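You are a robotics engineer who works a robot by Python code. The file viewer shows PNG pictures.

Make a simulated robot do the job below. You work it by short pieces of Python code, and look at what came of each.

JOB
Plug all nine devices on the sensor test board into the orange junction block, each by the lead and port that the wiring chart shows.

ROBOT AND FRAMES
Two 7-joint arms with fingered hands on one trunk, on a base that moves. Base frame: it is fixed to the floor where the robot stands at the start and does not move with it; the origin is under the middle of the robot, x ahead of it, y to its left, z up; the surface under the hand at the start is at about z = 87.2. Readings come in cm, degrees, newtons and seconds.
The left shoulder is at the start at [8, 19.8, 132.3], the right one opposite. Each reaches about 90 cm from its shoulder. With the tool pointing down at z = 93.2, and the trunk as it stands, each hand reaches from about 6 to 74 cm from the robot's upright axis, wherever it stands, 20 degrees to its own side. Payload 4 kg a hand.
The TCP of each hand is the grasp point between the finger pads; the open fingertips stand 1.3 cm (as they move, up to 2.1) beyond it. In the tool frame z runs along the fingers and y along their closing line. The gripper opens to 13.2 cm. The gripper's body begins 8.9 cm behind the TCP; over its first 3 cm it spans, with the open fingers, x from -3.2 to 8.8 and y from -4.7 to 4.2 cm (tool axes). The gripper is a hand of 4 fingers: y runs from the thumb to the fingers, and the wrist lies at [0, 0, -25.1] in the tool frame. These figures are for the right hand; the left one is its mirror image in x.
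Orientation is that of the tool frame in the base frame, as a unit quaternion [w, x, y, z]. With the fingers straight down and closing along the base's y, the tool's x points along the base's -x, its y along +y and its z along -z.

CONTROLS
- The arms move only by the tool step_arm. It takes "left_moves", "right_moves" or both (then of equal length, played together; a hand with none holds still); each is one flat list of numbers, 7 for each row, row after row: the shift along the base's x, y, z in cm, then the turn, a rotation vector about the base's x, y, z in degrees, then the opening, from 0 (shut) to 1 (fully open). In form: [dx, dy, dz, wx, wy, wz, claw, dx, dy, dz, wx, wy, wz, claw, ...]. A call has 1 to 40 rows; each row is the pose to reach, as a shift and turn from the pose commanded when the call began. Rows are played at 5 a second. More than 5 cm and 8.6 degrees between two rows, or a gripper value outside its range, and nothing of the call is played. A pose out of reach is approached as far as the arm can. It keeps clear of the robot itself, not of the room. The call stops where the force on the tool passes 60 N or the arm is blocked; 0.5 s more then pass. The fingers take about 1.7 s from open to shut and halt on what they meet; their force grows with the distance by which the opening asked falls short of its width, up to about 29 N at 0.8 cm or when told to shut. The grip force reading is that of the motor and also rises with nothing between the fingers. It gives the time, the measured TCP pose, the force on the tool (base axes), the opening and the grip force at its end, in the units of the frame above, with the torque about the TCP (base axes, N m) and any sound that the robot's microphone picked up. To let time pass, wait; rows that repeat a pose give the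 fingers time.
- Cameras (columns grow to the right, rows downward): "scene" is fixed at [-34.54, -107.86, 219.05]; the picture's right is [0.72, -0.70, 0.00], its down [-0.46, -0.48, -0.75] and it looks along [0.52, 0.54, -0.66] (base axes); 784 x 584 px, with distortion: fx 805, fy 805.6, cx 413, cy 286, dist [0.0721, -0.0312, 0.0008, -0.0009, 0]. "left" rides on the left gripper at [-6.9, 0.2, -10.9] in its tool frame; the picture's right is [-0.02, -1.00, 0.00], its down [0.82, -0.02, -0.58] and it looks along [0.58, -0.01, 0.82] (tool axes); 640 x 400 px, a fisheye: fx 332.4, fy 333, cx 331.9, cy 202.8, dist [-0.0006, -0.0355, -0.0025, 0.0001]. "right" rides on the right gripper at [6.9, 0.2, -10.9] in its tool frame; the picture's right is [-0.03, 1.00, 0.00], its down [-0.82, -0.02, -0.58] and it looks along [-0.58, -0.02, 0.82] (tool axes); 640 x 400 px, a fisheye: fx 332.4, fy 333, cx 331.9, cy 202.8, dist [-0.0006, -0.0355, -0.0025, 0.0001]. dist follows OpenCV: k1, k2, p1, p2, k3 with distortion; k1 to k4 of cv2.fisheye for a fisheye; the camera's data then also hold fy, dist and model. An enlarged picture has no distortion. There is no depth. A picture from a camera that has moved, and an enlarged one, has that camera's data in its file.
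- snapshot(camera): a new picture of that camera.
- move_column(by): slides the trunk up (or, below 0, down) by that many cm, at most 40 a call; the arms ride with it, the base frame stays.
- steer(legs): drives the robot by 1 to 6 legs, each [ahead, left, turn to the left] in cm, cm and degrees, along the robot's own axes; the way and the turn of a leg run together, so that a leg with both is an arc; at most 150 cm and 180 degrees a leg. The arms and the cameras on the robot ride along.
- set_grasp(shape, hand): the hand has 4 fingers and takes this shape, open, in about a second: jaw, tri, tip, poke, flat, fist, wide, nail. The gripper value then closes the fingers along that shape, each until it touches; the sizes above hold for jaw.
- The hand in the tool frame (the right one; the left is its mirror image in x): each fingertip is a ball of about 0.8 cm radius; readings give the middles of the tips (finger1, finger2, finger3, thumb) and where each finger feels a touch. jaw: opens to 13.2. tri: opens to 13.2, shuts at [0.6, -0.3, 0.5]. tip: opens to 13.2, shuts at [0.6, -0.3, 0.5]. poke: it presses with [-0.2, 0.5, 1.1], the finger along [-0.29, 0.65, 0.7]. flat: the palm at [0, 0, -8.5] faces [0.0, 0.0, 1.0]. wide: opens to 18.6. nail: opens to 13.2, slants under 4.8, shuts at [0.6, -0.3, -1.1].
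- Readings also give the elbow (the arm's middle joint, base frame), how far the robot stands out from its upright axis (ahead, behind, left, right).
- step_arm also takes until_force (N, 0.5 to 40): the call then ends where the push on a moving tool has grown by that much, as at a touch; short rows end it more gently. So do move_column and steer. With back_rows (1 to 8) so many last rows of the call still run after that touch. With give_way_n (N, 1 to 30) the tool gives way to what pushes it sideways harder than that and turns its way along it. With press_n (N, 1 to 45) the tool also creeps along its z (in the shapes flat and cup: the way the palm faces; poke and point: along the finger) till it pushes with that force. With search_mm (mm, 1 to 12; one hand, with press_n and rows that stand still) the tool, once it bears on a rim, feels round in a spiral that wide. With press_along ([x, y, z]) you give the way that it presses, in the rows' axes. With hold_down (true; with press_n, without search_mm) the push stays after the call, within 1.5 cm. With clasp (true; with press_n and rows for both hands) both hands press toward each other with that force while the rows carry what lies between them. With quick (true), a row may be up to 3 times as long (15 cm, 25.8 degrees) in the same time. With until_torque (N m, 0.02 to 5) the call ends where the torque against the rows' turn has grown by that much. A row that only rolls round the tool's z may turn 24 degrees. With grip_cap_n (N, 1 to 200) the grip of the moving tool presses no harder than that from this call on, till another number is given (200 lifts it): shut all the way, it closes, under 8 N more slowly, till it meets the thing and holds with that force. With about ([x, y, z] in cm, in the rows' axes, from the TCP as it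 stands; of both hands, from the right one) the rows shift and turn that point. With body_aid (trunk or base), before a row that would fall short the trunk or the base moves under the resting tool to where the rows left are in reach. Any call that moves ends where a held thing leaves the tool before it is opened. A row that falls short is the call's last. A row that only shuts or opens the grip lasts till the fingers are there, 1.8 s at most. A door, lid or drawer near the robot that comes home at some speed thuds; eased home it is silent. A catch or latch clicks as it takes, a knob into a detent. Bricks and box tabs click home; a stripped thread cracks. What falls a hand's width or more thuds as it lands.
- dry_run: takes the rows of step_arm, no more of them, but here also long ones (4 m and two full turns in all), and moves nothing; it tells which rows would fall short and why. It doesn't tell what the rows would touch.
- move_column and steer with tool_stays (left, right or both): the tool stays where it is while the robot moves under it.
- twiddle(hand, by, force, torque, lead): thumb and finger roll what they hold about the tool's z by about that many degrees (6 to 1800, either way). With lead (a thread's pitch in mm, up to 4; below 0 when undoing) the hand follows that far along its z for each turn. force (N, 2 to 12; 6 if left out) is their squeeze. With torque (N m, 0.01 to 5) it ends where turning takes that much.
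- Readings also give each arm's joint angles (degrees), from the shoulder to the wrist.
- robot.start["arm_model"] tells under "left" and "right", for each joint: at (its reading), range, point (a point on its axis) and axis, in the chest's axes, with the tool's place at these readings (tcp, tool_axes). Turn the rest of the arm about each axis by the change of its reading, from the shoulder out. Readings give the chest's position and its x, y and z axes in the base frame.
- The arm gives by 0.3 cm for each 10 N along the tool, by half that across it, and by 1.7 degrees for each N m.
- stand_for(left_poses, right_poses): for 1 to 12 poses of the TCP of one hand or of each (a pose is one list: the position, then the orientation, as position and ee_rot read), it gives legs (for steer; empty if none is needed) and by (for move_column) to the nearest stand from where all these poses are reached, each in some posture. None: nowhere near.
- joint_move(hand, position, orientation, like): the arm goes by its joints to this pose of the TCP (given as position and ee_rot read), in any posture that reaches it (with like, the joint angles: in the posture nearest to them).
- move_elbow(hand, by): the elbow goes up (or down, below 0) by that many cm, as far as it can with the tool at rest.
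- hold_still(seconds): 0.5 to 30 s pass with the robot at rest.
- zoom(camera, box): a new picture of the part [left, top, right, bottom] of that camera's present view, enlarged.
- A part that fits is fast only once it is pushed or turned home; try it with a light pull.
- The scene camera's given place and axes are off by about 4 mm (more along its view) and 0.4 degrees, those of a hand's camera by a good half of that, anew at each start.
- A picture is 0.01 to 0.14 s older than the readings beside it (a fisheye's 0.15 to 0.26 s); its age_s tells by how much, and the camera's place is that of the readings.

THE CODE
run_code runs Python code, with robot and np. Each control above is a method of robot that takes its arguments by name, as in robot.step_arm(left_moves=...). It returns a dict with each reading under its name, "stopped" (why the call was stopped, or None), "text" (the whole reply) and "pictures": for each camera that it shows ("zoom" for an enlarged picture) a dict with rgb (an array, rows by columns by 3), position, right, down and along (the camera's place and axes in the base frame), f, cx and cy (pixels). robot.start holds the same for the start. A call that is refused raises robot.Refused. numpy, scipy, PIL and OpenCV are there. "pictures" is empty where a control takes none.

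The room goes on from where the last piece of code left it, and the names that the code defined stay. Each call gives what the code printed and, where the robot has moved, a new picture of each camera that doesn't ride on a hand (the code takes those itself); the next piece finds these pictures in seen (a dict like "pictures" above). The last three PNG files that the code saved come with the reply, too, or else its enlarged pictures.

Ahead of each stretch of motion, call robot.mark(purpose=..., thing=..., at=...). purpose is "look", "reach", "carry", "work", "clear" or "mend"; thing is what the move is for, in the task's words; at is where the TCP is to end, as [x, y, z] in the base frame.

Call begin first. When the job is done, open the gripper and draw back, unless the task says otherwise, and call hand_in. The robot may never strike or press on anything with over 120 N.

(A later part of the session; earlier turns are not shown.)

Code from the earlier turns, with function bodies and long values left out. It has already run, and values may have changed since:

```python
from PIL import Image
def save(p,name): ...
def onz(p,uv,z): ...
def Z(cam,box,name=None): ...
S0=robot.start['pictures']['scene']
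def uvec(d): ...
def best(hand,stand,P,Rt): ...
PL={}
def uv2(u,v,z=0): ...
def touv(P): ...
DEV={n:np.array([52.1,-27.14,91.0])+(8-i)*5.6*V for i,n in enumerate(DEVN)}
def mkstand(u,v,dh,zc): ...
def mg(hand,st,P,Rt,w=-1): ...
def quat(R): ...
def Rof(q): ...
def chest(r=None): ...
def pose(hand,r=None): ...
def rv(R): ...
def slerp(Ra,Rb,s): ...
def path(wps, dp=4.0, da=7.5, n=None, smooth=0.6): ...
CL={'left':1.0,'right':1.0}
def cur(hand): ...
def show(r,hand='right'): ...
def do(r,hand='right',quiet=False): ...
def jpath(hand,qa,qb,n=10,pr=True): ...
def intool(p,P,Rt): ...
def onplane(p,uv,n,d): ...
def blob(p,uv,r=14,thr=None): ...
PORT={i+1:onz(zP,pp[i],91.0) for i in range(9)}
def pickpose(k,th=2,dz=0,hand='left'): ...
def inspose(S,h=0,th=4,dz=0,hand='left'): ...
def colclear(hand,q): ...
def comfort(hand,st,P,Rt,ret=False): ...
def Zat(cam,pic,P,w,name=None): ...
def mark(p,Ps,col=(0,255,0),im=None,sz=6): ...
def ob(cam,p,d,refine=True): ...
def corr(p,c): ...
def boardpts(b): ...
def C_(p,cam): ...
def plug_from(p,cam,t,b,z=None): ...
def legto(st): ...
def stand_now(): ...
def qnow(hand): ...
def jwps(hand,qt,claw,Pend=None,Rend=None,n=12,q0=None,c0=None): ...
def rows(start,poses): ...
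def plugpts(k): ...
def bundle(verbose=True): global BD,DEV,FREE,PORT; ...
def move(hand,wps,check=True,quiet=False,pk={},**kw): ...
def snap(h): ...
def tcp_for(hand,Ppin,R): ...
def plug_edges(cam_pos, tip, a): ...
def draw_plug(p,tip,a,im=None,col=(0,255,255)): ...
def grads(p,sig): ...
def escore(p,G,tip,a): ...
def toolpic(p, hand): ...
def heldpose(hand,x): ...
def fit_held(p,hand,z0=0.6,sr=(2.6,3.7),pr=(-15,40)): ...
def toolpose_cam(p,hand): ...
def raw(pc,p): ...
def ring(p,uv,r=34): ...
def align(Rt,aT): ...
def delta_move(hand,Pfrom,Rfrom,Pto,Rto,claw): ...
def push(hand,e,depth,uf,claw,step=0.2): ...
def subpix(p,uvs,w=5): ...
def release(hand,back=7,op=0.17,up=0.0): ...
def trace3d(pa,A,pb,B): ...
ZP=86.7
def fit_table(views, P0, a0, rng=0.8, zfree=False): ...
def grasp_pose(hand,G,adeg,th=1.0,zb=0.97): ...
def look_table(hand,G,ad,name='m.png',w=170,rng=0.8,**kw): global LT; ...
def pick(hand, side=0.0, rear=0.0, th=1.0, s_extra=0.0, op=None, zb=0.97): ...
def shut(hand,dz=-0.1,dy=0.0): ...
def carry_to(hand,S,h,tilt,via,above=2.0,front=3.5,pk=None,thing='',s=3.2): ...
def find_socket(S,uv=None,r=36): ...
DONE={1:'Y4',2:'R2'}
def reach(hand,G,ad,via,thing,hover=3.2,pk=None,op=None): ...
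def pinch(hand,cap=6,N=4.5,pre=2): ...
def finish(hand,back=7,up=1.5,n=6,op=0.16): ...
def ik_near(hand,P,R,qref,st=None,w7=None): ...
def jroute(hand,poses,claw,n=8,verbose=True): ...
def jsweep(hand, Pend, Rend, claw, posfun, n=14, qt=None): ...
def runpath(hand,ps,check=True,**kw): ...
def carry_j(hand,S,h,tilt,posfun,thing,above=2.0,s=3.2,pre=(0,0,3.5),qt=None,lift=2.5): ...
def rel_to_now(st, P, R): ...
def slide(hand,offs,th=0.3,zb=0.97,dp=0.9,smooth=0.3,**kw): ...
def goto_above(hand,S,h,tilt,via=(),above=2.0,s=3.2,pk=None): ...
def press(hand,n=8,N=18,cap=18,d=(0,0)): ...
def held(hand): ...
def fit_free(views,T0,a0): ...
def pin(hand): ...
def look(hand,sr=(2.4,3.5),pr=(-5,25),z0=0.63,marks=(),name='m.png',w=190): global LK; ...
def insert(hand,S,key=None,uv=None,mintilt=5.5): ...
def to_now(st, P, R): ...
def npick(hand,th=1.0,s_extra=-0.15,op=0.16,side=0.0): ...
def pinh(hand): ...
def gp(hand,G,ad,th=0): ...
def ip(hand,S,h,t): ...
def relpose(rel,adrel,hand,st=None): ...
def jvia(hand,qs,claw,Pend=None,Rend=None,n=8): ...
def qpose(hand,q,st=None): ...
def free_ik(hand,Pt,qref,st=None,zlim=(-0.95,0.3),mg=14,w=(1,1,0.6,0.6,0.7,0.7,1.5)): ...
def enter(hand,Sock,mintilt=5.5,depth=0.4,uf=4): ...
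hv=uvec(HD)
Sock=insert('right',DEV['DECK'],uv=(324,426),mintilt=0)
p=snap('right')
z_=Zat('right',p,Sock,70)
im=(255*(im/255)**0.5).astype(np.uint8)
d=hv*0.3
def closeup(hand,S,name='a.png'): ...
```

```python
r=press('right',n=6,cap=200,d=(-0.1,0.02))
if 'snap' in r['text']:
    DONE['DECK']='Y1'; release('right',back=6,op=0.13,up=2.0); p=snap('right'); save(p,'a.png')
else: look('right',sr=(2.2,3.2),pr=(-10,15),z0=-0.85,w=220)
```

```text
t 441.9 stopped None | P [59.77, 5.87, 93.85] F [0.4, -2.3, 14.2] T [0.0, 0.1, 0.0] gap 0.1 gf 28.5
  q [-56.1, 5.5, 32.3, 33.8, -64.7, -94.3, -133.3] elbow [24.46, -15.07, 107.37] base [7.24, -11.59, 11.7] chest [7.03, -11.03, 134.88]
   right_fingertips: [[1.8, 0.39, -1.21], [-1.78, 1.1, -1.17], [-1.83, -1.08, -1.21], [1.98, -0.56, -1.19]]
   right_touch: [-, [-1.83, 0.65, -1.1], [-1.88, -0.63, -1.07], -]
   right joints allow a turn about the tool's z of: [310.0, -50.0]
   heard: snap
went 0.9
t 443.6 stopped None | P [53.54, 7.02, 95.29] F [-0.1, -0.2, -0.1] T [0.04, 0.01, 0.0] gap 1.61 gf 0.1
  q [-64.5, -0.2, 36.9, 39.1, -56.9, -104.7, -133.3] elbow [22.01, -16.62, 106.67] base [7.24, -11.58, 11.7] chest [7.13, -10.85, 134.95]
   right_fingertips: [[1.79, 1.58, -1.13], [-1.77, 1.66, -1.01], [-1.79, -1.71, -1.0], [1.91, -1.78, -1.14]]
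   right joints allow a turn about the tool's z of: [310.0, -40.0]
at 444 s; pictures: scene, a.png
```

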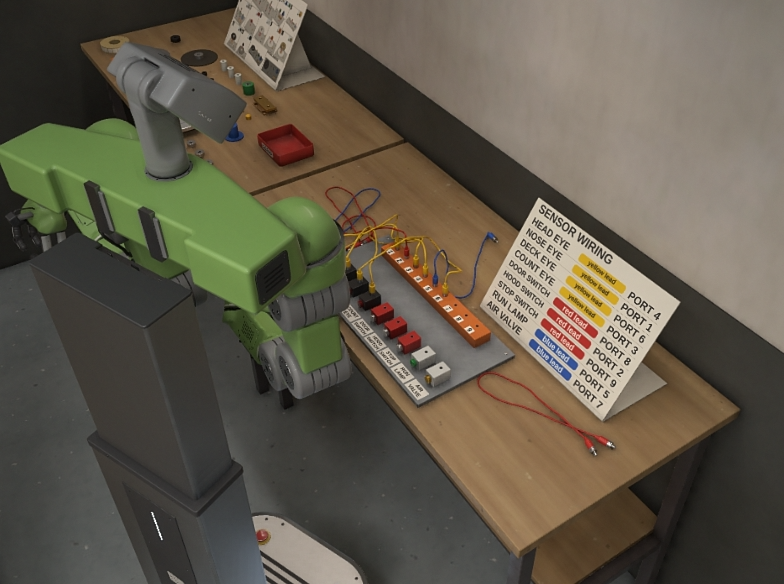

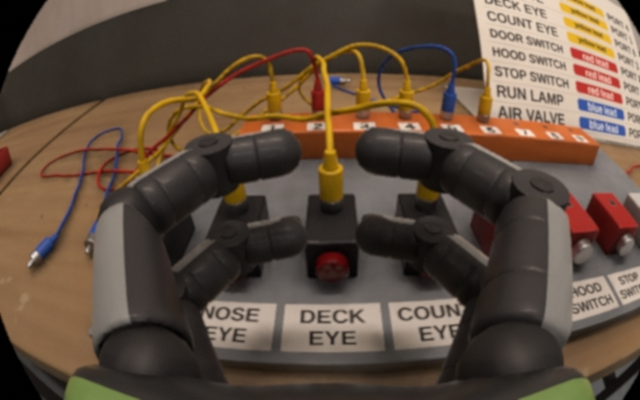

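```python
zb=Z('right',[10,200,110,300],'a.png')
res=[]
for u in (-38,-32,-26,-20):
    for v in (30,40,50,60,70,80):
      for dh in (-45,-30,-15,0,15,30):
          st=mkstand(u,v,dh,135); c,q=comfort('right',st,*ip('right',PORT[7],22,5),True)
          if c>8: res.append((v,c,u,dh,q))
res.sort(reverse=True); print(*res[:25],sep='\n')
```

```text
(80, 30, -38, -30, [-14, 21, 12, 43, 111, -45, -4])
(80, 25, -32, -45, [-27, 20, 13, 43, 111, -47, -3])
(80, 24, -20, -45, [-21, -22, 63, 31, 115, -55, -5])
(80, 24, -32, -30, [-11, 14, -2, 72, 102, -47, 9])
(80, 23, -26, -45, [-24, 13, 0, 71, 102, -50, 10])
(80, 23, -38, -15, [3, 3, 25, 52, 106, -47, 3])
(80, 19, -26, -30, [-8, -22, 63, 31, 115, -52, -7])
(80, 18, -20, -30, [-4, -36, 68, 40, 115, -57, -5])
(80, 17, -32, -15, [6, -7, 22, 69, 102, -50, 10])
(80, 17, -38, 0, [23, -4, 20, 68, 103, -52, 10])
(80, 11, -26, -15, [10, -20, 28, 76, 103, -55, 11])
(70, 22, -38, -45, [-40, 37, 4, 28, 128, -37, -26])
(70, 21, -20, -30, [-23, -43, 69, 46, 120, -36, -18])
(70, 21, -26, -30, [-25, -29, 74, 23, 128, -37, -26])
(70, 21, -26, -45, [-38, -12, 57, 27, 120, -36, -18])
(70, 20, -20, -45, [-37, -29, 67, 35, 120, -38, -16])
(70, 20, -26, -15, [-9, -42, 69, 45, 121, -35, -18])
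(70, 20, -32, -15, [-10, -28, 74, 22, 128, -36, -26])
(70, 19, -20, -15, [-7, -29, 16, 97, 99, -35, 6])
(70, 19, -32, -30, [-25, -11, 56, 27, 122, -34, -20])
(70, 19, -32, -45, [-39, 8, 38, 26, 121, -35, -19])
(70, 19, -38, -15, [-11, -9, 55, 27, 122, -34, -20])
(70, 18, -38, -30, [-26, 10, 36, 27, 122, -33, -21])
(70, 15, -38, 0, [7, -11, 25, 70, 99, -34, 5])
(70, 11, -32, 0, [9, -23, 28, 79, 99, -36, 6])
at 444 s; pictures: a.png
```

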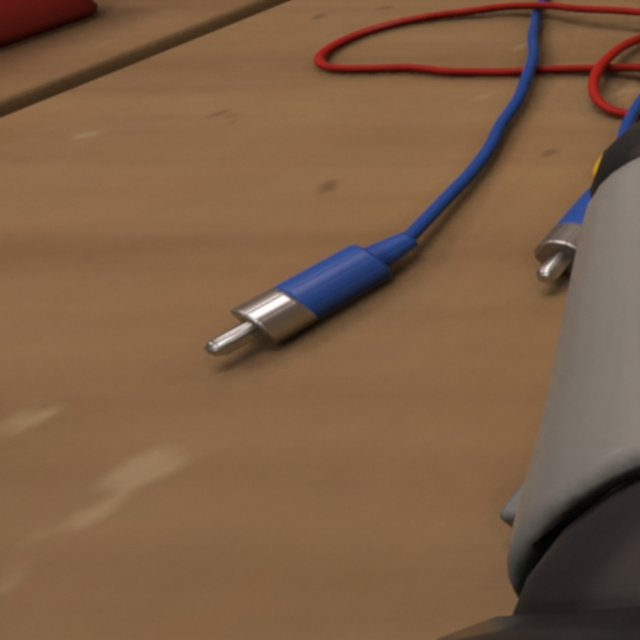

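```python
PL['B2a'],L=plug_from(zb,'right',(209,349),(412,240)); print(PL['B2a'],L)
G,ad=PL['B2a']; res=[]
for u in (-42,-37,-32,-27,-22):
    for v in (70,76,82,88,94,100):
      for dh in (-30,-20,-10,0,10,20):
        for zc in (132,140):
          st=mkstand(u,v,dh,zc); c1,q1=comfort('right',st,*gp('right',G,ad),True)
          if c1>8 and q1[6]<0:
              c,q=comfort('right',st,*ip('right',PORT[7],22,5),True)
              if c>8: res.append((min(c,c1),u,v,dh,zc,q1,q))
res.sort(reverse=True); print(*res[:12],sep='\n')
```

```text
(array([62.45, 31.58, 86.7 ]), np.float64(146.8313508476038)) 4.5947170308092895
(18, -22, 100, -10, 132, [-44, -16, 45, 83, 59, -146, -154], [47, -1, 23, 66, 114, -94, 27])
(18, -22, 94, -20, 132, [-59, 5, 26, 80, 59, -146, -150], [27, 4, 1, 87, 107, -82, 28])
(18, -27, 94, 20, 132, [-21, -24, 48, 87, 59, -146, -148], [82, 1, 4, 86, 117, -102, 34])
(18, -27, 94, 10, 132, [-30, -15, 44, 83, 59, -146, -149], [67, 0, 6, 86, 113, -94, 31])
(18, -27, 94, 0, 132, [-39, -4, 36, 80, 59, -146, -150], [51, 2, 3, 86, 109, -87, 29])
(18, -32, 94, 0, 132, [-35, 11, 20, 81, 59, -146, -154], [45, 0, 22, 66, 108, -79, 23])
(18, -32, 88, 0, 132, [-41, 16, 22, 70, 53, -138, -154], [38, 0, 6, 86, 103, -72, 25])
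(18, -37, 88, 20, 132, [-18, 12, 19, 82, 59, -146, -151], [64, 6, -2, 87, 106, -79, 27])
(17, -22, 94, 20, 140, [-27, -16, 16, 104, 48, -131, -153], [90, -3, 11, 67, 120, -110, 22])
(17, -22, 94, -10, 132, [-51, -13, 52, 68, 53, -138, -154], [41, -3, 9, 87, 110, -88, 29])
(16, -22, 100, 10, 132, [-28, -32, 50, 95, 59, -146, -151], [78, -4, 25, 66, 120, -109, 33])
(16, -22, 100, 0, 132, [-36, -25, 49, 88, 59, -146, -152], [62, -4, 26, 66, 117, -101, 30])
at 444 s; pictures: none, as the robot has not moved
```

```python
s0=C_(S0,'scene'); k=180/784
f=lambda x,y:(285+(x+0.5)*k-0.5,165+(y+0.5)*k-0.5)
for nm,pts in dict(B2a=[(50,322),(127,308)],B2b=[(145,372),(208,338)],R2b_rear=[(272,362)],R3a=[(275,367),(335,338)],R3b=[(328,343),(388,313)],R3apex=[(195,100)],B2apex=[(400,105)]).items():
    W=np.atleast_2d(onz(s0,[f(*p) for p in pts],ZP)); print(nm,W.round(1).tolist(),[touv(w).round(1).tolist() for w in W])
```

```text
B2a [[60.5, 33.8, 86.7], [64.7, 31.6, 86.7]] [[8.1, 102.1, 86.7], [12.7, 100.8, 86.7]]
B2b [[61.6, 26.1, 86.7], [66.4, 25.9, 86.7]] [[10.6, 94.7, 86.7], [15.3, 95.5, 86.7]]
R2b_rear [[67.6, 21.5, 86.7]] [[17.4, 91.3, 86.7]]
R3a [[67.5, 21.0, 86.7], [71.9, 20.6, 86.7]] [[17.3, 90.8, 86.7], [21.7, 91.2, 86.7]]
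R3b [[71.3, 20.5, 86.7], [75.8, 20.1, 86.7]] [[21.1, 91.0, 86.7], [25.7, 91.5, 86.7]]
R3apex [[82.0, 45.8, 86.7]] [[27.0, 117.9, 86.7]]
B2apex [[91.3, 35.9, 86.7]] [[37.9, 109.9, 86.7]]
at 444 s; pictures: none, as the robot has not moved
```

```python
G=np.array([63.1,32.2,86.7]); ad=151.; stE=mkstand(-32,89,0,134)
Pg,Rg=grasp_pose('right',G,ad,0,1.3); print(comfort('right',stE,Pg,Rg,True),comfort('right',stE,Pg+[0,0,10],Rg,True),comfort('right',stE,*ip('right',PORT[7],22,5),True))
qp=np.array(comfort('right',stE,Pg+[0,0,8],Rg,True)[1],float)
qv,c=free_ik('right',np.array([57,31,106.]),qp,st=stE,zlim=(-1,-0.6),mg=18); Pv,Rv,pts=qpose('right',qv); print(qv.round(),'now',Pv.round(),touv(Pv).round(),Rv[:,2].round(2),'after',qpose('right',qv,stE)[0].round(),legto(stE))
P,Rt=pose('right'); P1=P+[-1.5,0,5]
w=[(P1,Rt,0.16)]+jsweep('right',Pv,Rv,0.16,[(P1,0.001)],qt=qv); ps=path([cur('right')]+w,dp=3,da=8,smooth=0.4); print(len(ps))
for p_,R_,c_ in ps[::3]: print(p_.round(),touv(p_).round(),'z',R_[:,2].round(2),'cam',(p_+R_@[8.8,0,-10.9]).round())
print(robot.dry_run(right_moves=rows(cur('right'),ps))['text'].split('\n')[0])
```

```text
(8, [-40, 15, 25, 64, 48, -131, -164]) (18, [-40, 7, 56, 49, 59, -146, -153]) (22, [40, 2, 5, 81, 106, -73, 21])
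[ -41.  -19.   55.  104.   65. -145. -153.] now [ 42.   5. 107.] [ -5.  71. 107.] [ 0.2   0.45 -0.87] after [ 57.  31. 106.] [11.836606328532154, 40.149341840227464, -22.455963830951617]
q [ -64.5   -0.2   36.9   39.1  -56.9 -104.7 -133.3] -> [ -41.  -19.   55.  104.   65. -145. -153.]
17
[53.  7. 97.] [ 6. 74. 97.] z [ 0.98 -0.19 -0.02] cam [ 43.   9. 106.]
[ 51.   7. 101.] [  4.  74. 101.] z [ 0.94 -0.29 -0.19] cam [ 42.   9. 112.]
[ 49.   7. 102.] [  2.  73. 102.] z [ 0.78 -0.34 -0.53] cam [ 44.   8. 116.]
[ 47.   6. 104.] [ -0.  72. 104.] z [ 0.57 -0.18 -0.8 ] cam [ 46.   5. 118.]
[ 44.   6. 105.] [ -3.  72. 105.] z [ 0.37  0.12 -0.92] cam [ 48.   2. 118.]
[ 42.   6. 107.] [ -5.  71. 107.] z [ 0.22  0.41 -0.89] cam [ 48.   0. 118.]
every row is in reach
at 444 s; pictures: scene
```

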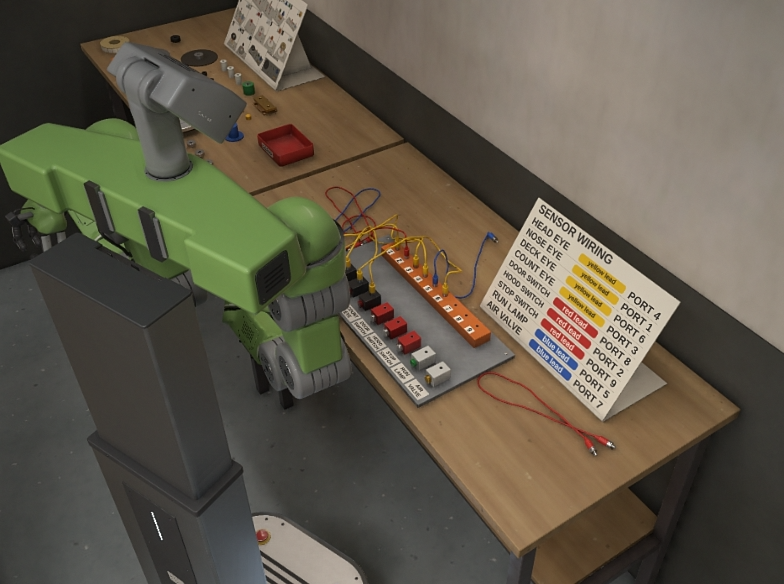

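```python
res=[]
for u in (-34,-30,-26):
    for v in (78,82,86,90):
      for dh in (-10,0,10,20):
        for zc in (128,132):
          st=mkstand(u,v,dh,zc); c1,q1=comfort('right',st,Pg,Rg,True)
          if c1>8 and q1[6]<0:
              c,q=comfort('right',st,*ip('right',PORT[7],22,5),True)
              if c>8: res.append((min(c,c1),u,v,dh,zc,q1,q))
res.sort(reverse=True); print(*res[:12],sep='\n')
```

```text
(18, -26, 90, -10, 128, [-52, 7, 43, 63, 59, -146, -151], [32, -1, 3, 98, 102, -78, 35])
(18, -30, 90, 20, 128, [-23, -18, 65, 66, 59, -146, -150], [75, -2, 4, 98, 111, -93, 39])
(18, -30, 90, 10, 128, [-32, -7, 56, 63, 59, -146, -151], [59, -1, 4, 98, 106, -86, 37])
(18, -30, 90, 0, 132, [-41, 19, 10, 84, 59, -146, -152], [43, -1, 6, 86, 105, -77, 26])
(18, -30, 90, 0, 128, [-41, 5, 44, 63, 59, -146, -152], [43, 3, -1, 98, 102, -79, 35])
(18, -34, 90, 20, 132, [-19, 1, 32, 79, 59, -146, -154], [70, 4, 2, 87, 109, -86, 29])
(18, -34, 90, 10, 132, [-29, 16, 14, 82, 59, -146, -154], [54, 6, -1, 87, 106, -79, 27])
(18, -34, 86, 10, 128, [-33, 13, 35, 64, 59, -146, -151], [49, -1, 3, 98, 100, -74, 35])
(18, -34, 86, 0, 128, [-41, 31, 8, 72, 59, -146, -152], [34, 6, -5, 99, 96, -68, 34])
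(17, -30, 86, -10, 128, [-53, 35, 3, 74, 59, -146, -150], [23, 2, 1, 98, 95, -67, 34])
(17, -30, 82, -10, 128, [-56, 42, -1, 67, 53, -138, -154], [17, -5, 6, 98, 91, -60, 33])
(17, -34, 86, 20, 128, [-23, 0, 50, 62, 59, -146, -150], [65, -3, 5, 98, 104, -82, 36])
at 444 s; pictures: none, as the robot has not moved
```

```python
stE=mkstand(-31,88,8,135)
qp=np.array(comfort('right',mkstand(-31,88,8,130),Pg+[0,0,4],Rg,True)[1],float); print(qp)
qv,c=free_ik('right',np.array([60,32,106.]),qp,st=stE,zlim=(-1,-0.85),mg=18); Pv,Rv,pts=qpose('right',qv); print(qv.round(),'now',Pv.round(),touv(Pv).round(),Rv[:,2].round(2))
robot.mark(purpose="reach",thing="blue lead left of the board",at=Pg.round(1).tolist())
P,Rt=pose('right'); P1=P+[-1.5,0,5]
w=[(P1,Rt,0.16)]+jsweep('right',Pv,Rv,0.16,[(P1,0.001)],qt=qv); ps=path([cur('right')]+w,dp=3,da=8,smooth=0.4)
r=runpath('right',ps)
if r and not r['stopped']:
    r=do(robot.steer(legs=[legto(stE)]),'right')
    if not r['stopped']:
        r=do(robot.move_column(by=float(130-r['chest position'][2])),'right'); p=snap('right'); save(p,'a.png')
```

```text
[ -35.   -1.   57.   55.   59. -146. -150.]
[ -36.  -24.   72.   85.   63. -145. -150.] now [ 45.   3. 106.] [ -1.  69. 106.] [ 0.18  0.33 -0.93]
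q [ -64.5   -0.2   36.9   39.1  -56.9 -104.7 -133.3] -> [ -36.  -24.   72.   85.   63. -145. -150.]
t 448.1 stopped None | P [45.41, 3.02, 105.89] F [0.4, -0.4, 0.0] T [0.04, 0.01, -0.01] gap 1.97 gf 0.1
  q [-35.5, -30.8, 79.9, 81.3, 58.6, -139.1, -155.6] elbow [22.89, -24.52, 112.13] base [7.24, -11.59, 11.7] chest [7.1, -10.88, 134.95]
   right_fingertips: [[1.82, 1.8, -1.13], [-1.78, 1.85, -1.01], [-1.85, -1.68, -1.0], [1.88, -1.76, -1.06]]
   right joints allow a turn about the tool's z of: [330.0, -30.0]
t 451.4 stopped None | P [60.34, 32.74, 105.81] F [-0.1, -0.7, -0.7] T [0.01, 0.01, -0.02] gap 1.97 gf 0.0
  q [-35.6, -30.7, 80.1, 80.9, 58.6, -139.3, -155.3] elbow [32.13, 11.85, 112.1] base [19.71, 28.88, -3.2] chest [19.72, 28.81, 134.84]
   right_fingertips: [[1.82, 1.8, -1.13], [-1.78, 1.85, -1.01], [-1.85, -1.68, -1.0], [1.88, -1.76, -1.06]]
t 452.6 stopped None | P [60.32, 32.6, 101.14] F [-0.9, -0.9, 0.3] T [-0.05, -0.01, 0.0] gap 1.97 gf 0.1
  q [-35.7, -30.7, 79.7, 81.0, 58.2, -138.8, -155.6] elbow [31.83, 11.81, 107.65] base [19.71, 28.87, -3.2] chest [19.5, 28.62, 130.39]
   right_fingertips: [[1.82, 1.8, -1.13], [-1.78, 1.85, -1.01], [-1.85, -1.68, -1.0], [1.88, -1.76, -1.06]]
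at 453 s; pictures: scene, a.png
```

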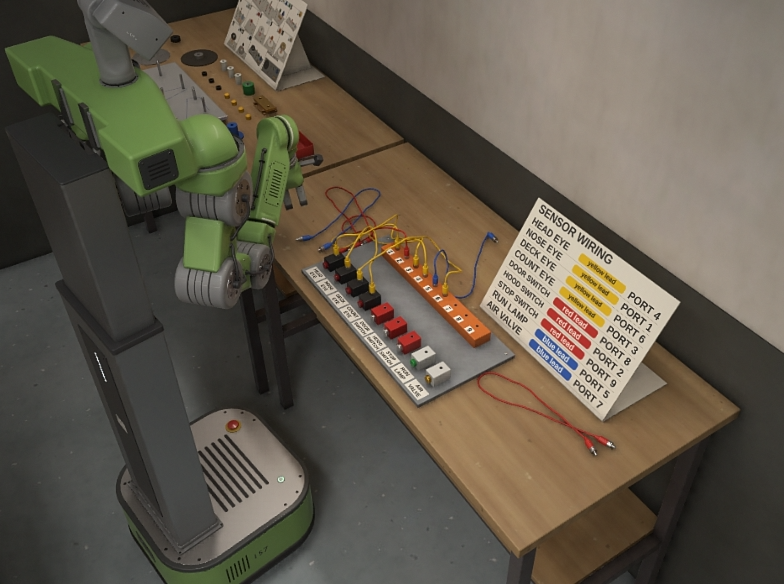

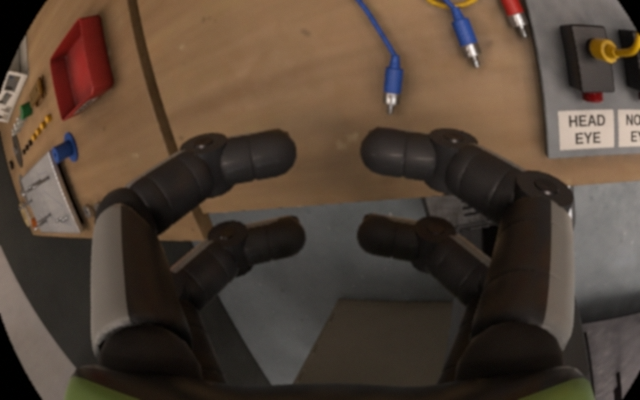

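```python
zpile=Z('scene',[290,178,420,275],'b.png')
r=move('right',[(Pg+[0,0,6],Rg,0.16),(Pg+[0,0,3.0],Rg,0.16)],pk=dict(dp=2.0,da=6,smooth=0.3))
look_table('right',G,ad,rng=0.8,w=190)
```

```text
t 454.6 stopped None | P [64.64, 31.42, 89.16] F [-0.7, 1.0, 0.2] T [0.0, 0.03, 0.04] gap 1.97 gf 0.0
  q [-33.9, -6.3, 64.8, 50.3, 54.0, -139.8, -156.3] elbow [38.74, 16.03, 107.77] base [19.71, 28.87, -3.2] chest [19.71, 28.65, 130.32]
   right_fingertips: [[1.82, 1.8, -1.13], [-1.78, 1.85, -1.01], [-1.85, -1.68, -1.0], [1.88, -1.76, -1.06]]
   right joints allow a turn about the tool's z of: [340.0, -30.0]
plug [62.76 31.83 86.74] head 151.5 pitch 0.6 score 2.63 shift [-0.34 -0.37  0.04]
at 455 s; pictures: scene, b.png, m.png
```

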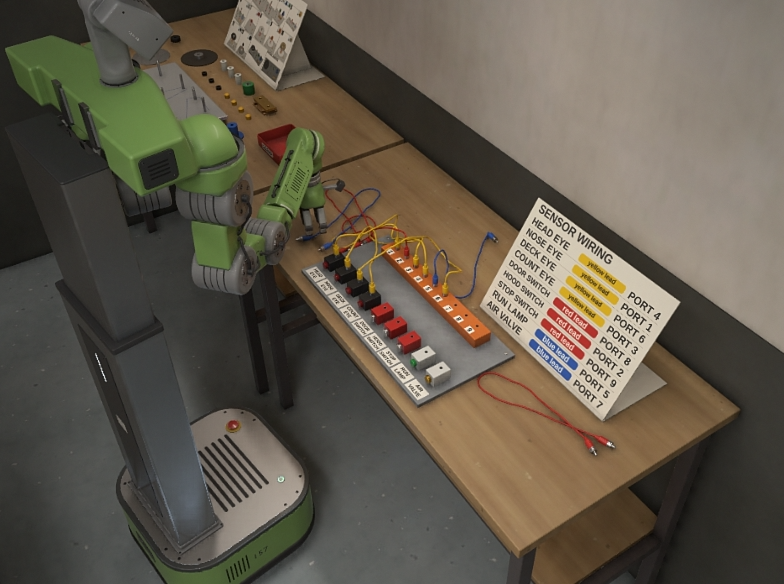

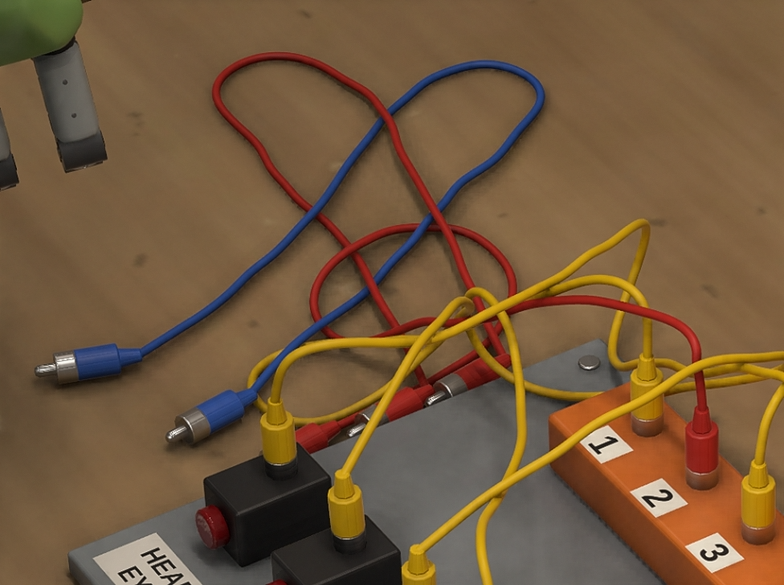

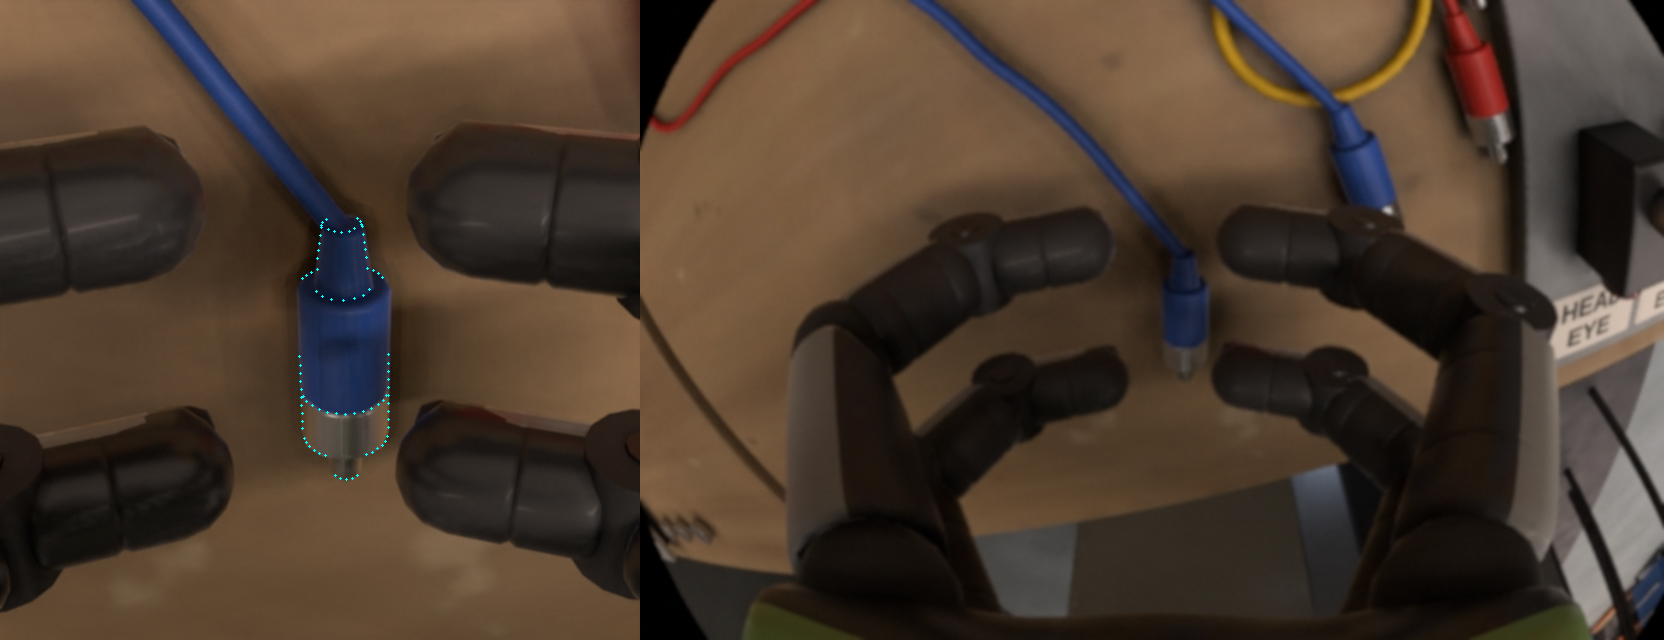

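```python
r=slide('right',[(0,-0.75,1.6,0.27),(0,-0.75,0.0,0.27),(-0.05,0,-0.08,0.16)],th=1.0,zb=1.2,dp=0.8,smooth=0.2,quiet=True)
look_table('right',LT['G'],LT['ad'],rng=0.6,w=200)
```

```text
plug [62.31 31.54 86.73] head 167.7 pitch -0.2 score 2.54 shift [-0.45 -0.29 -0.01]
at 457 s; pictures: scene, m.png
```

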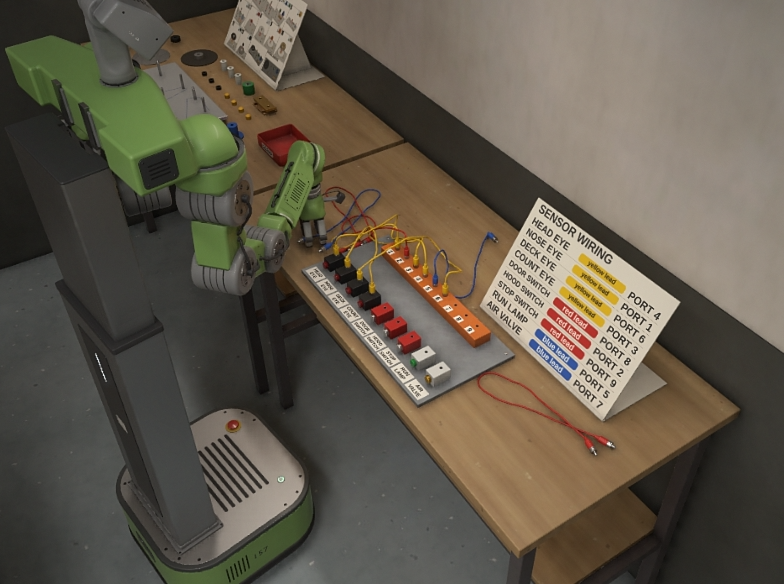

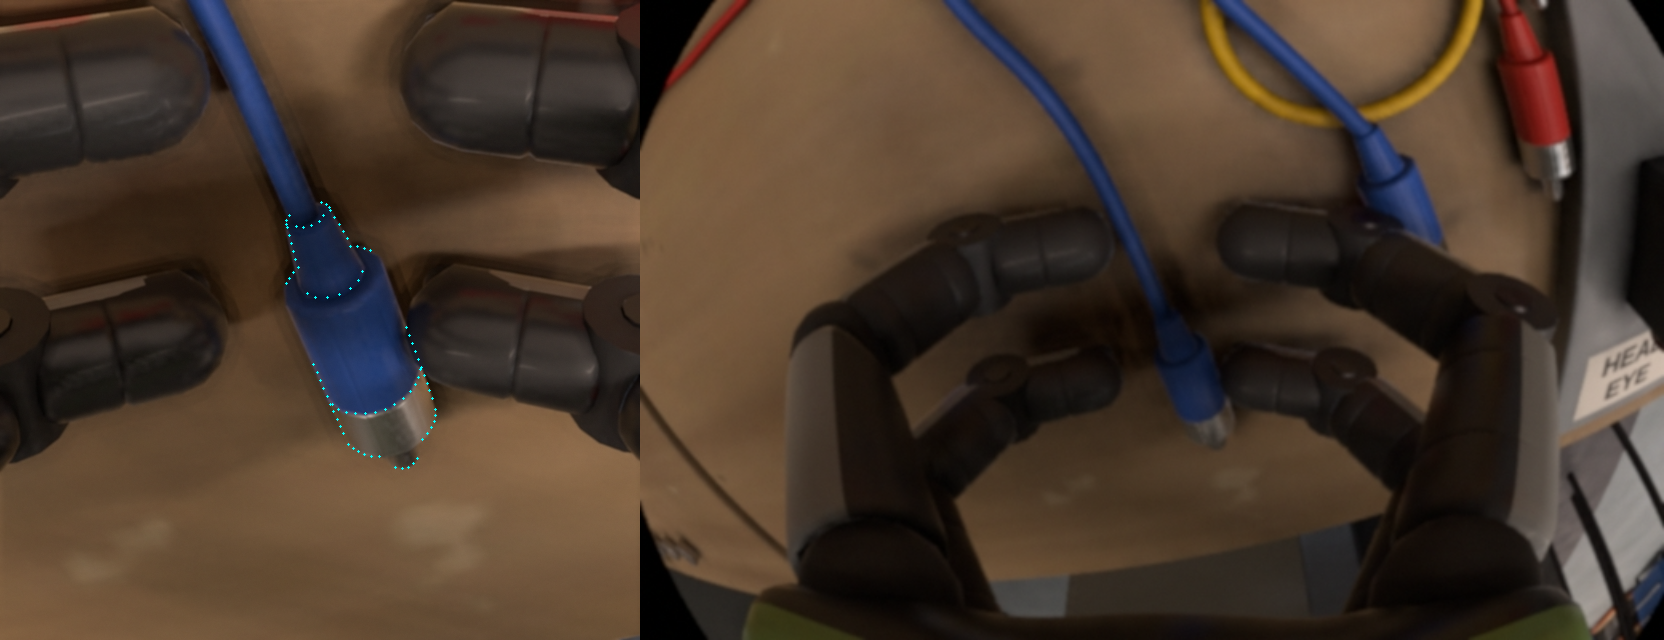

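```python
d=uvec(151.5)*0.38+uvec(241.5)*0.3
r=do(robot.step_arm(right_moves=[d[0],d[1],0,0,0,0,0.16]*2+[d[0],d[1],0,0,0,0,0.0],press_n=3,press_along=[0,0,-1],grip_cap_n=5),'right'); CL['right']=0.0
look('right',sr=(2.5,3.6),pr=(-9,9),z0=-0.95,w=220)
```

```text
t 458.8 stopped None | P [63.65, 31.12, 85.69] F [0.1, 0.0, 3.2] T [-0.03, -0.05, -0.01] gap 0.47 gf 0.1
  q [-34.0, -8.0, 60.1, 53.6, 50.2, -133.9, -160.4] elbow [37.7, 15.05, 105.99] base [19.71, 28.87, -3.2] chest [19.66, 28.65, 130.32]
   right_fingertips: [[1.8, 0.65, -0.94], [-1.76, 1.5, -1.09], [-1.74, -1.39, -1.03], [1.92, -0.91, -1.09]]
   right_touch: [[1.77, 0.72, -0.27], [-2.04, 0.73, -1.0], [-1.78, -0.63, -1.01], [1.71, -0.86, -0.27]]
   right joints allow a turn about the tool's z of: [340.0, -30.0]
held s,pitch,y,yaw,z [ 2.82 -1.27  0.1   4.14 -1.03] score 2.46 | tip [59.45 33.07 86.99] axis [-0.91  0.42  0.03]
at 460 s; pictures: scene, m.png
```

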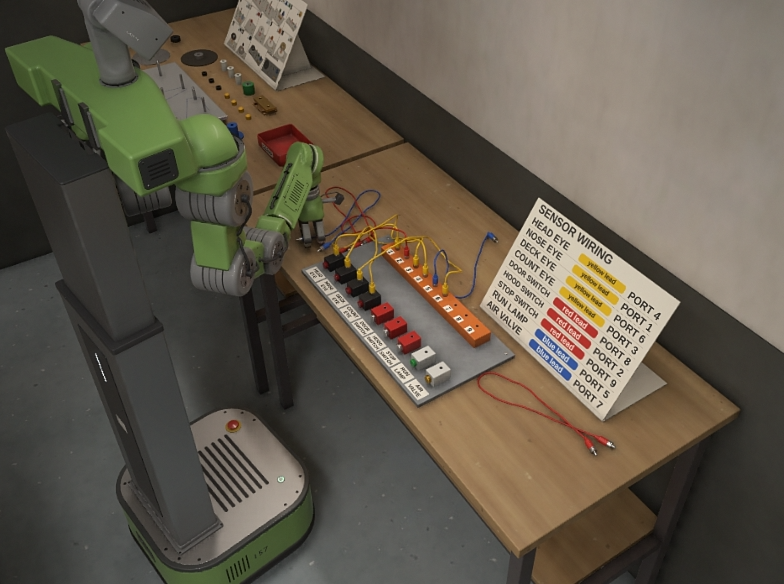

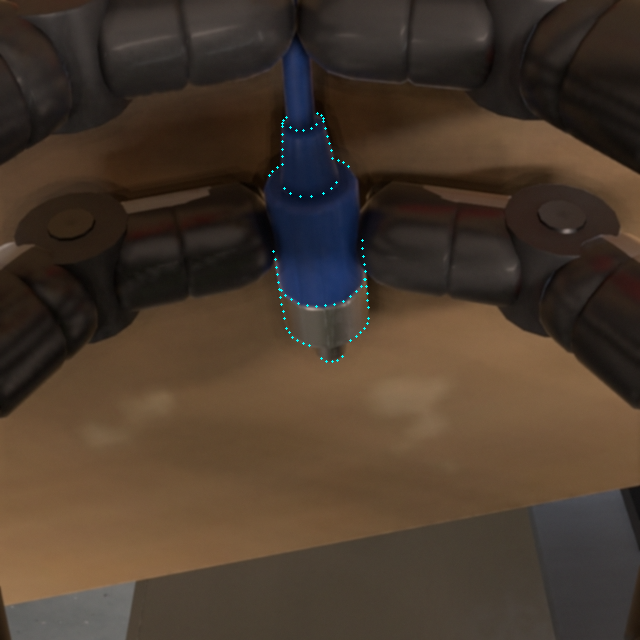

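```python
r=do(robot.step_arm(right_moves=[0,0,0,0,0,0,0]*2,grip_cap_n=12),'right')
q7=np.array(comfort('right',stand_now(),*ip('right',PORT[7],22,5),True)[1],float); q0=qnow('right'); print(q7)
qs=[]
for Pv,f in (([72,35,106],0.15),([81,37,130],0.35),([86,37,150],0.5)):
    q,c=free_ik('right',np.array(Pv,float),q0+(q7-q0)*f,mg=15,zlim=(-1,0.25),w=(0.3,0.5,0.5,0.5,0.8,0.8,1.5)); P_,R_,pts=qpose('right',q); qs.append(q)
    print(Pv,q.round(),round(c,1),P_.round(1),'z',R_[:,2].round(2),'cam',R_[:,0].round(2),'wrist',pts[5].round(),'elbow',pts[3].round())
P,Rt=pose('right'); w=jvia('right',qs,0.0,n=5); w=[(P+[0,0,2.5],Rt,0.0)]+w[1:]
ps=path([cur('right')]+w,dp=2.4,da=7,smooth=0.5); print(len(ps))
for p_,R_,c_ in ps[::3]: print(p_.round(),R_[:,2].round(2))
print(robot.dry_run(right_moves=rows(cur('right'),ps))['text'].split('\n')[0])
```

```text
t 462.8 stopped None | P [63.72, 31.08, 85.63] F [-0.3, 0.2, 2.8] T [-0.02, -0.06, 0.01] gap 0.36 gf 12.7
  q [-34.1, -8.0, 60.0, 53.6, 50.1, -133.9, -160.4] elbow [37.7, 15.05, 105.99] base [19.71, 28.87, -3.2] chest [19.68, 28.65, 130.32]
   right_fingertips: [[1.82, 0.63, -1.1], [-1.84, 1.3, -1.2], [-1.76, -1.16, -1.12], [1.94, -0.81, -1.13]]
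   right_touch: [[1.78, 0.48, -0.45], [-1.9, 0.73, -1.07], [-1.82, -0.63, -1.01], [1.88, -0.75, -0.36]]
   right joints allow a turn about the tool's z of: [340.0, -30.0]
[ 53.   4.  -5.  97. 105. -81.  32.]
[72, 35, 106] [ -27.   -4.   65.   72.   60. -128. -132.] 0.1 [ 72.  35. 106.] z [ 0.36  0.42 -0.83] cam [ 0.5  -0.84 -0.21] wrist [ 63.  24. 127.] elbow [ 40.  15. 109.]
[81, 37, 130] [ -18.   25.   52.   75.   69. -110.  -93.] 0.3 [ 81.  37. 130.] z [ 0.57  0.72 -0.4 ] cam [ 0.07 -0.53 -0.85] wrist [ 67.  19. 140.] elbow [ 50.  15. 115.]
[86, 37, 150] [-14.  56.  36.  66.  71. -94. -64.] 1.2 [ 86.  37. 150.] z [ 0.6   0.8  -0.08] cam [-0.22  0.07 -0.97] wrist [ 71.  17. 152.] elbow [ 56.  14. 125.]
31
[64. 31. 87.] [-0.01  0.01 -1.  ]
[67. 33. 92.] [ 0.11  0.16 -0.98]
[70. 34. 99.] [ 0.24  0.3  -0.92]
[ 72.  35. 105.] [ 0.35  0.41 -0.84]
[ 75.  36. 111.] [ 0.42  0.52 -0.74]
[ 78.  37. 118.] [ 0.49  0.6  -0.63]
[ 80.  37. 124.] [ 0.54  0.67 -0.51]
[ 81.  37. 131.] [ 0.57  0.73 -0.38]
[ 84.  37. 138.] [ 0.59  0.76 -0.27]
[ 85.  37. 144.] [ 0.6   0.79 -0.17]
[ 86.  37. 150.] [ 0.6   0.8  -0.08]
every row is in reach
at 466 s; pictures: scene
```

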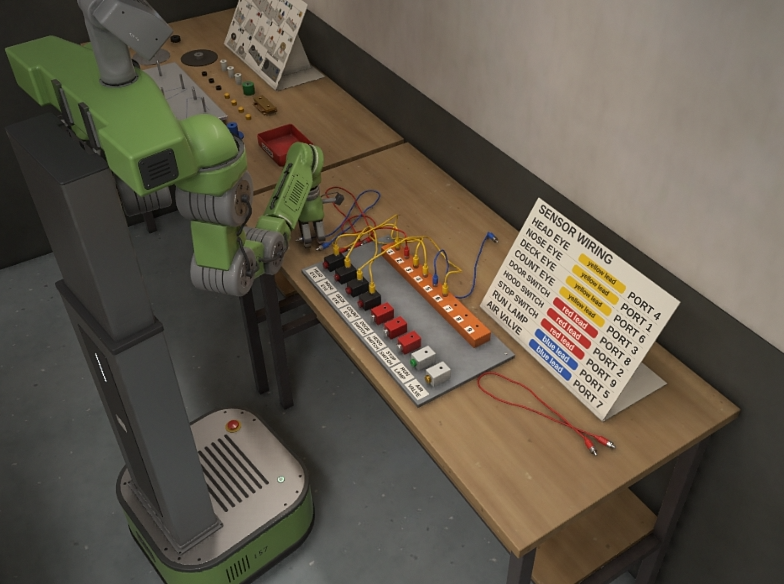

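```python
robot.mark(purpose="carry",thing="blue lead to port 7",at=ip('right',PORT[7],22,5)[0].round(1).tolist())
r=runpath('right',ps,check=False)
look('right',sr=(2.5,3.4),pr=(-12,15),z0=-0.9,w=220); save(LK['p'],'a.png'); zs=Z('scene',[280,120,480,300],'b.png')
```

```text
t 472.8 stopped None | P [85.82, 37.15, 149.89] F [-0.1, 0.0, -0.7] T [0.0, -0.02, 0.07] gap 0.28 gf 11.8
  q [-14.1, 42.9, 71.3, 33.1, 68.8, -83.2, -76.2] elbow [51.24, 13.23, 128.06] base [19.71, 28.87, -3.2] chest [19.8, 28.65, 130.34]
   right_fingertips: [[1.9, 0.53, -1.08], [-1.84, 1.3, -1.2], [-1.76, -1.16, -1.12], [1.94, -0.81, -1.13]]
   right_touch: [-, [-1.87, 0.67, -1.14], [-1.87, -0.59, -0.98], -]
   right joints allow a turn about the tool's z of: [260.0, -100.0]
held s,pitch,y,yaw,z [ 2.93  1.12  0.1   4.03 -0.95] score 2.64 | tip [ 86.    36.28 154.56] axis [ 0.17 -0.01  0.99]
at 474 s; pictures: scene, m.png, a.png, b.png
```

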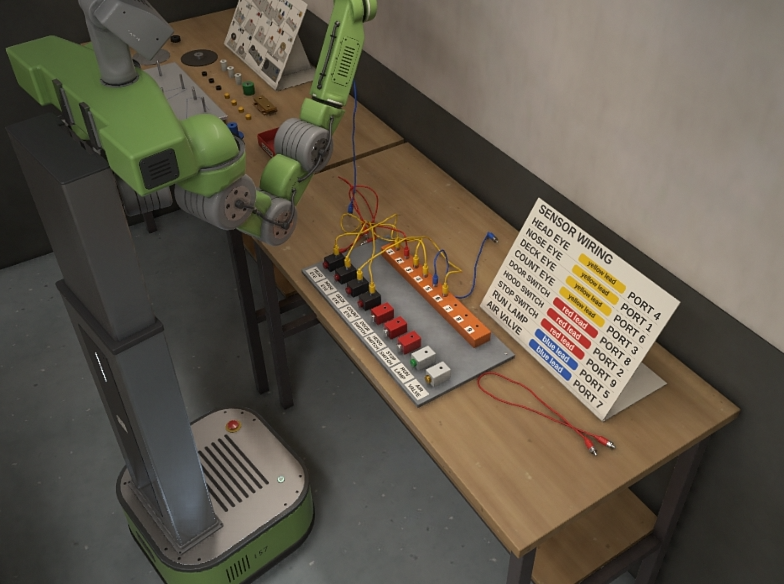

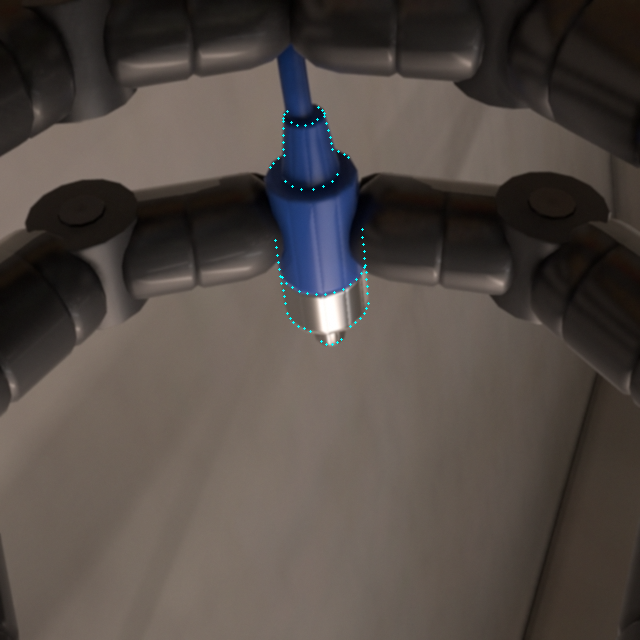

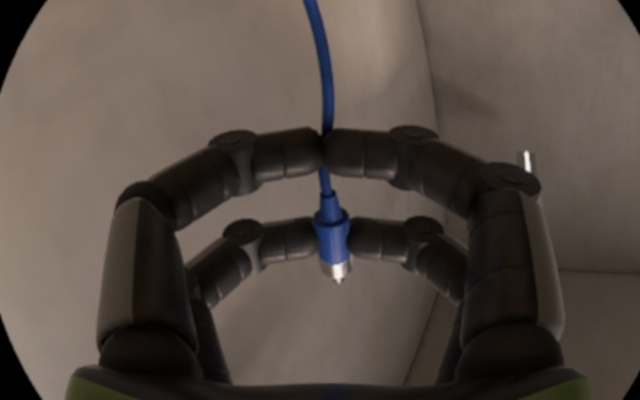

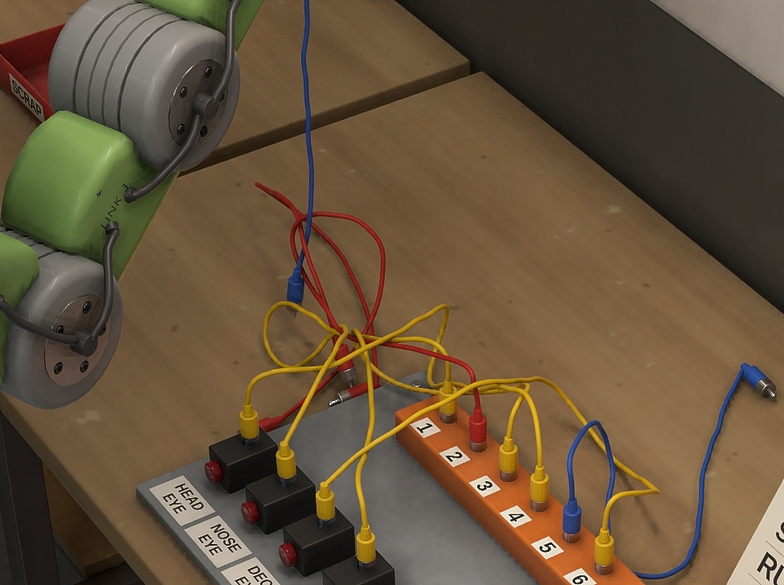

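```python
zs=Z('scene',[320,160,420,250],'b.png'); pl=snap('left'); save(pl,'a.png')
```

```text
at 474 s; pictures: b.png, a.png
```

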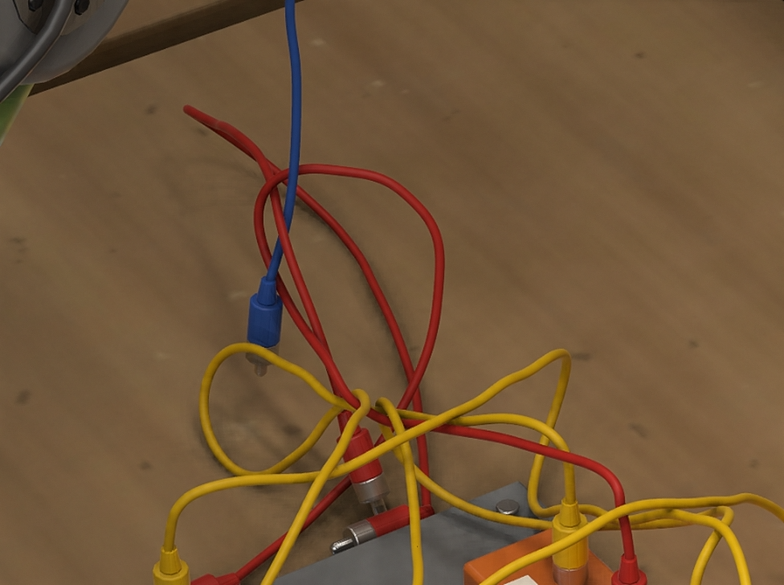

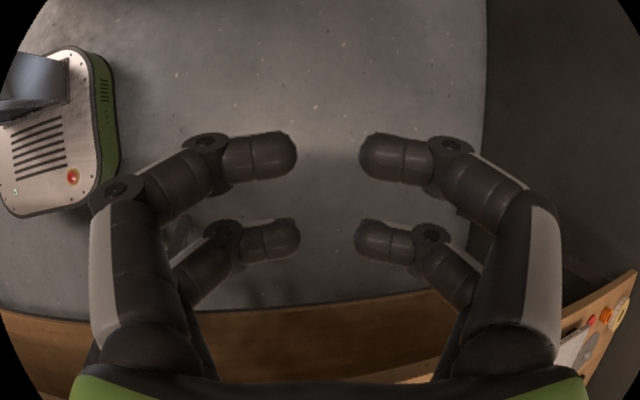

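```python
q,c=free_ik('right',np.array([85,39,163.]),qnow('right')+[0,0,0,0,0,0,15],mg=15,zlim=(-1,0.3)); Ph,Rh,_=qpose('right',q); print(q.round(),Ph,Rh[:,2])
r=move('right',[(Ph,Rh,0.0)],pk=dict(dp=1.0,da=5),until_force=5)
r=do(robot.hold_still(seconds=0.5),quiet=True)
zs=Z('scene',[290,110,450,270],'b.png')
```

```text
[-18.  56.  64.  30.  64. -64. -61.] [ 84.98  38.99 162.99] [0.6  0.76 0.23]
t 480.2 stopped None | P [84.99, 38.93, 162.96] F [1.0, -0.1, 1.1] T [0.01, 0.0, -0.05] gap 0.28 gf 12.1
  q [-17.4, 55.4, 66.2, 28.7, 63.9, -63.8, -61.1] elbow [51.79, 15.01, 132.71] base [19.71, 28.87, -3.2] chest [19.79, 28.69, 130.34]
   right_fingertips: [[1.9, 0.53, -1.08], [-1.84, 1.3, -1.2], [-1.76, -1.16, -1.12], [1.94, -0.81, -1.13]]
   right_touch: [-, [-1.93, 0.7, -1.13], [-1.8, -0.55, -0.93], -]
   right joints allow a turn about the tool's z of: [240.0, -120.0]
at 481 s; pictures: scene, b.png
```

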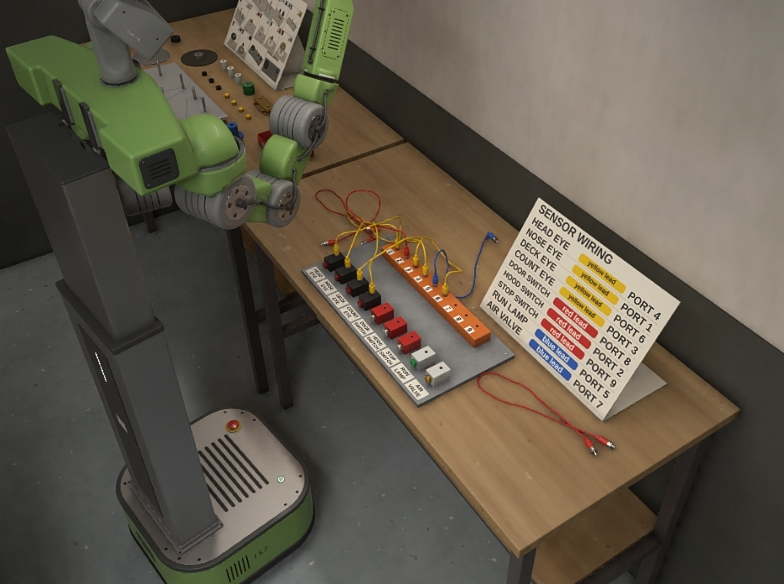

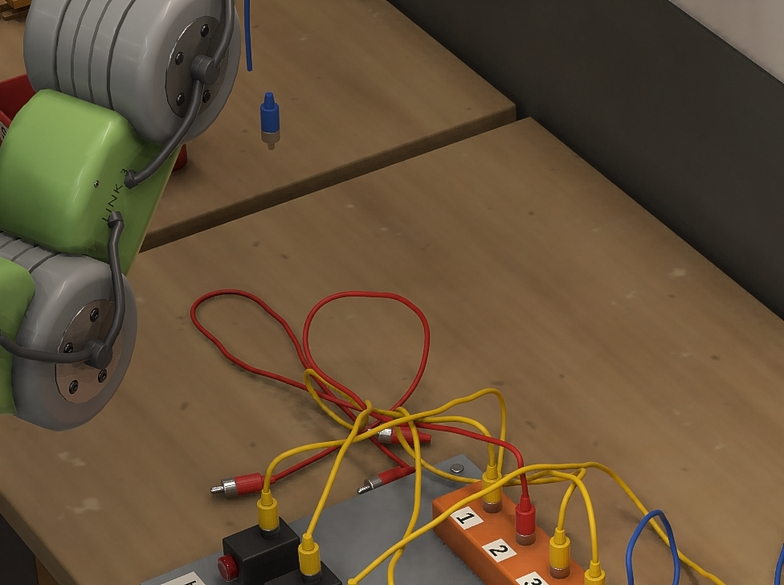

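```python
r=do(robot.hold_still(seconds=1.0),quiet=True)
zs=Z('scene',[300,90,400,190],'a.png'); zs2=Z('scene',[290,170,430,275],'b.png')
```

```text
at 486 s; pictures: scene, a.png, b.png
```

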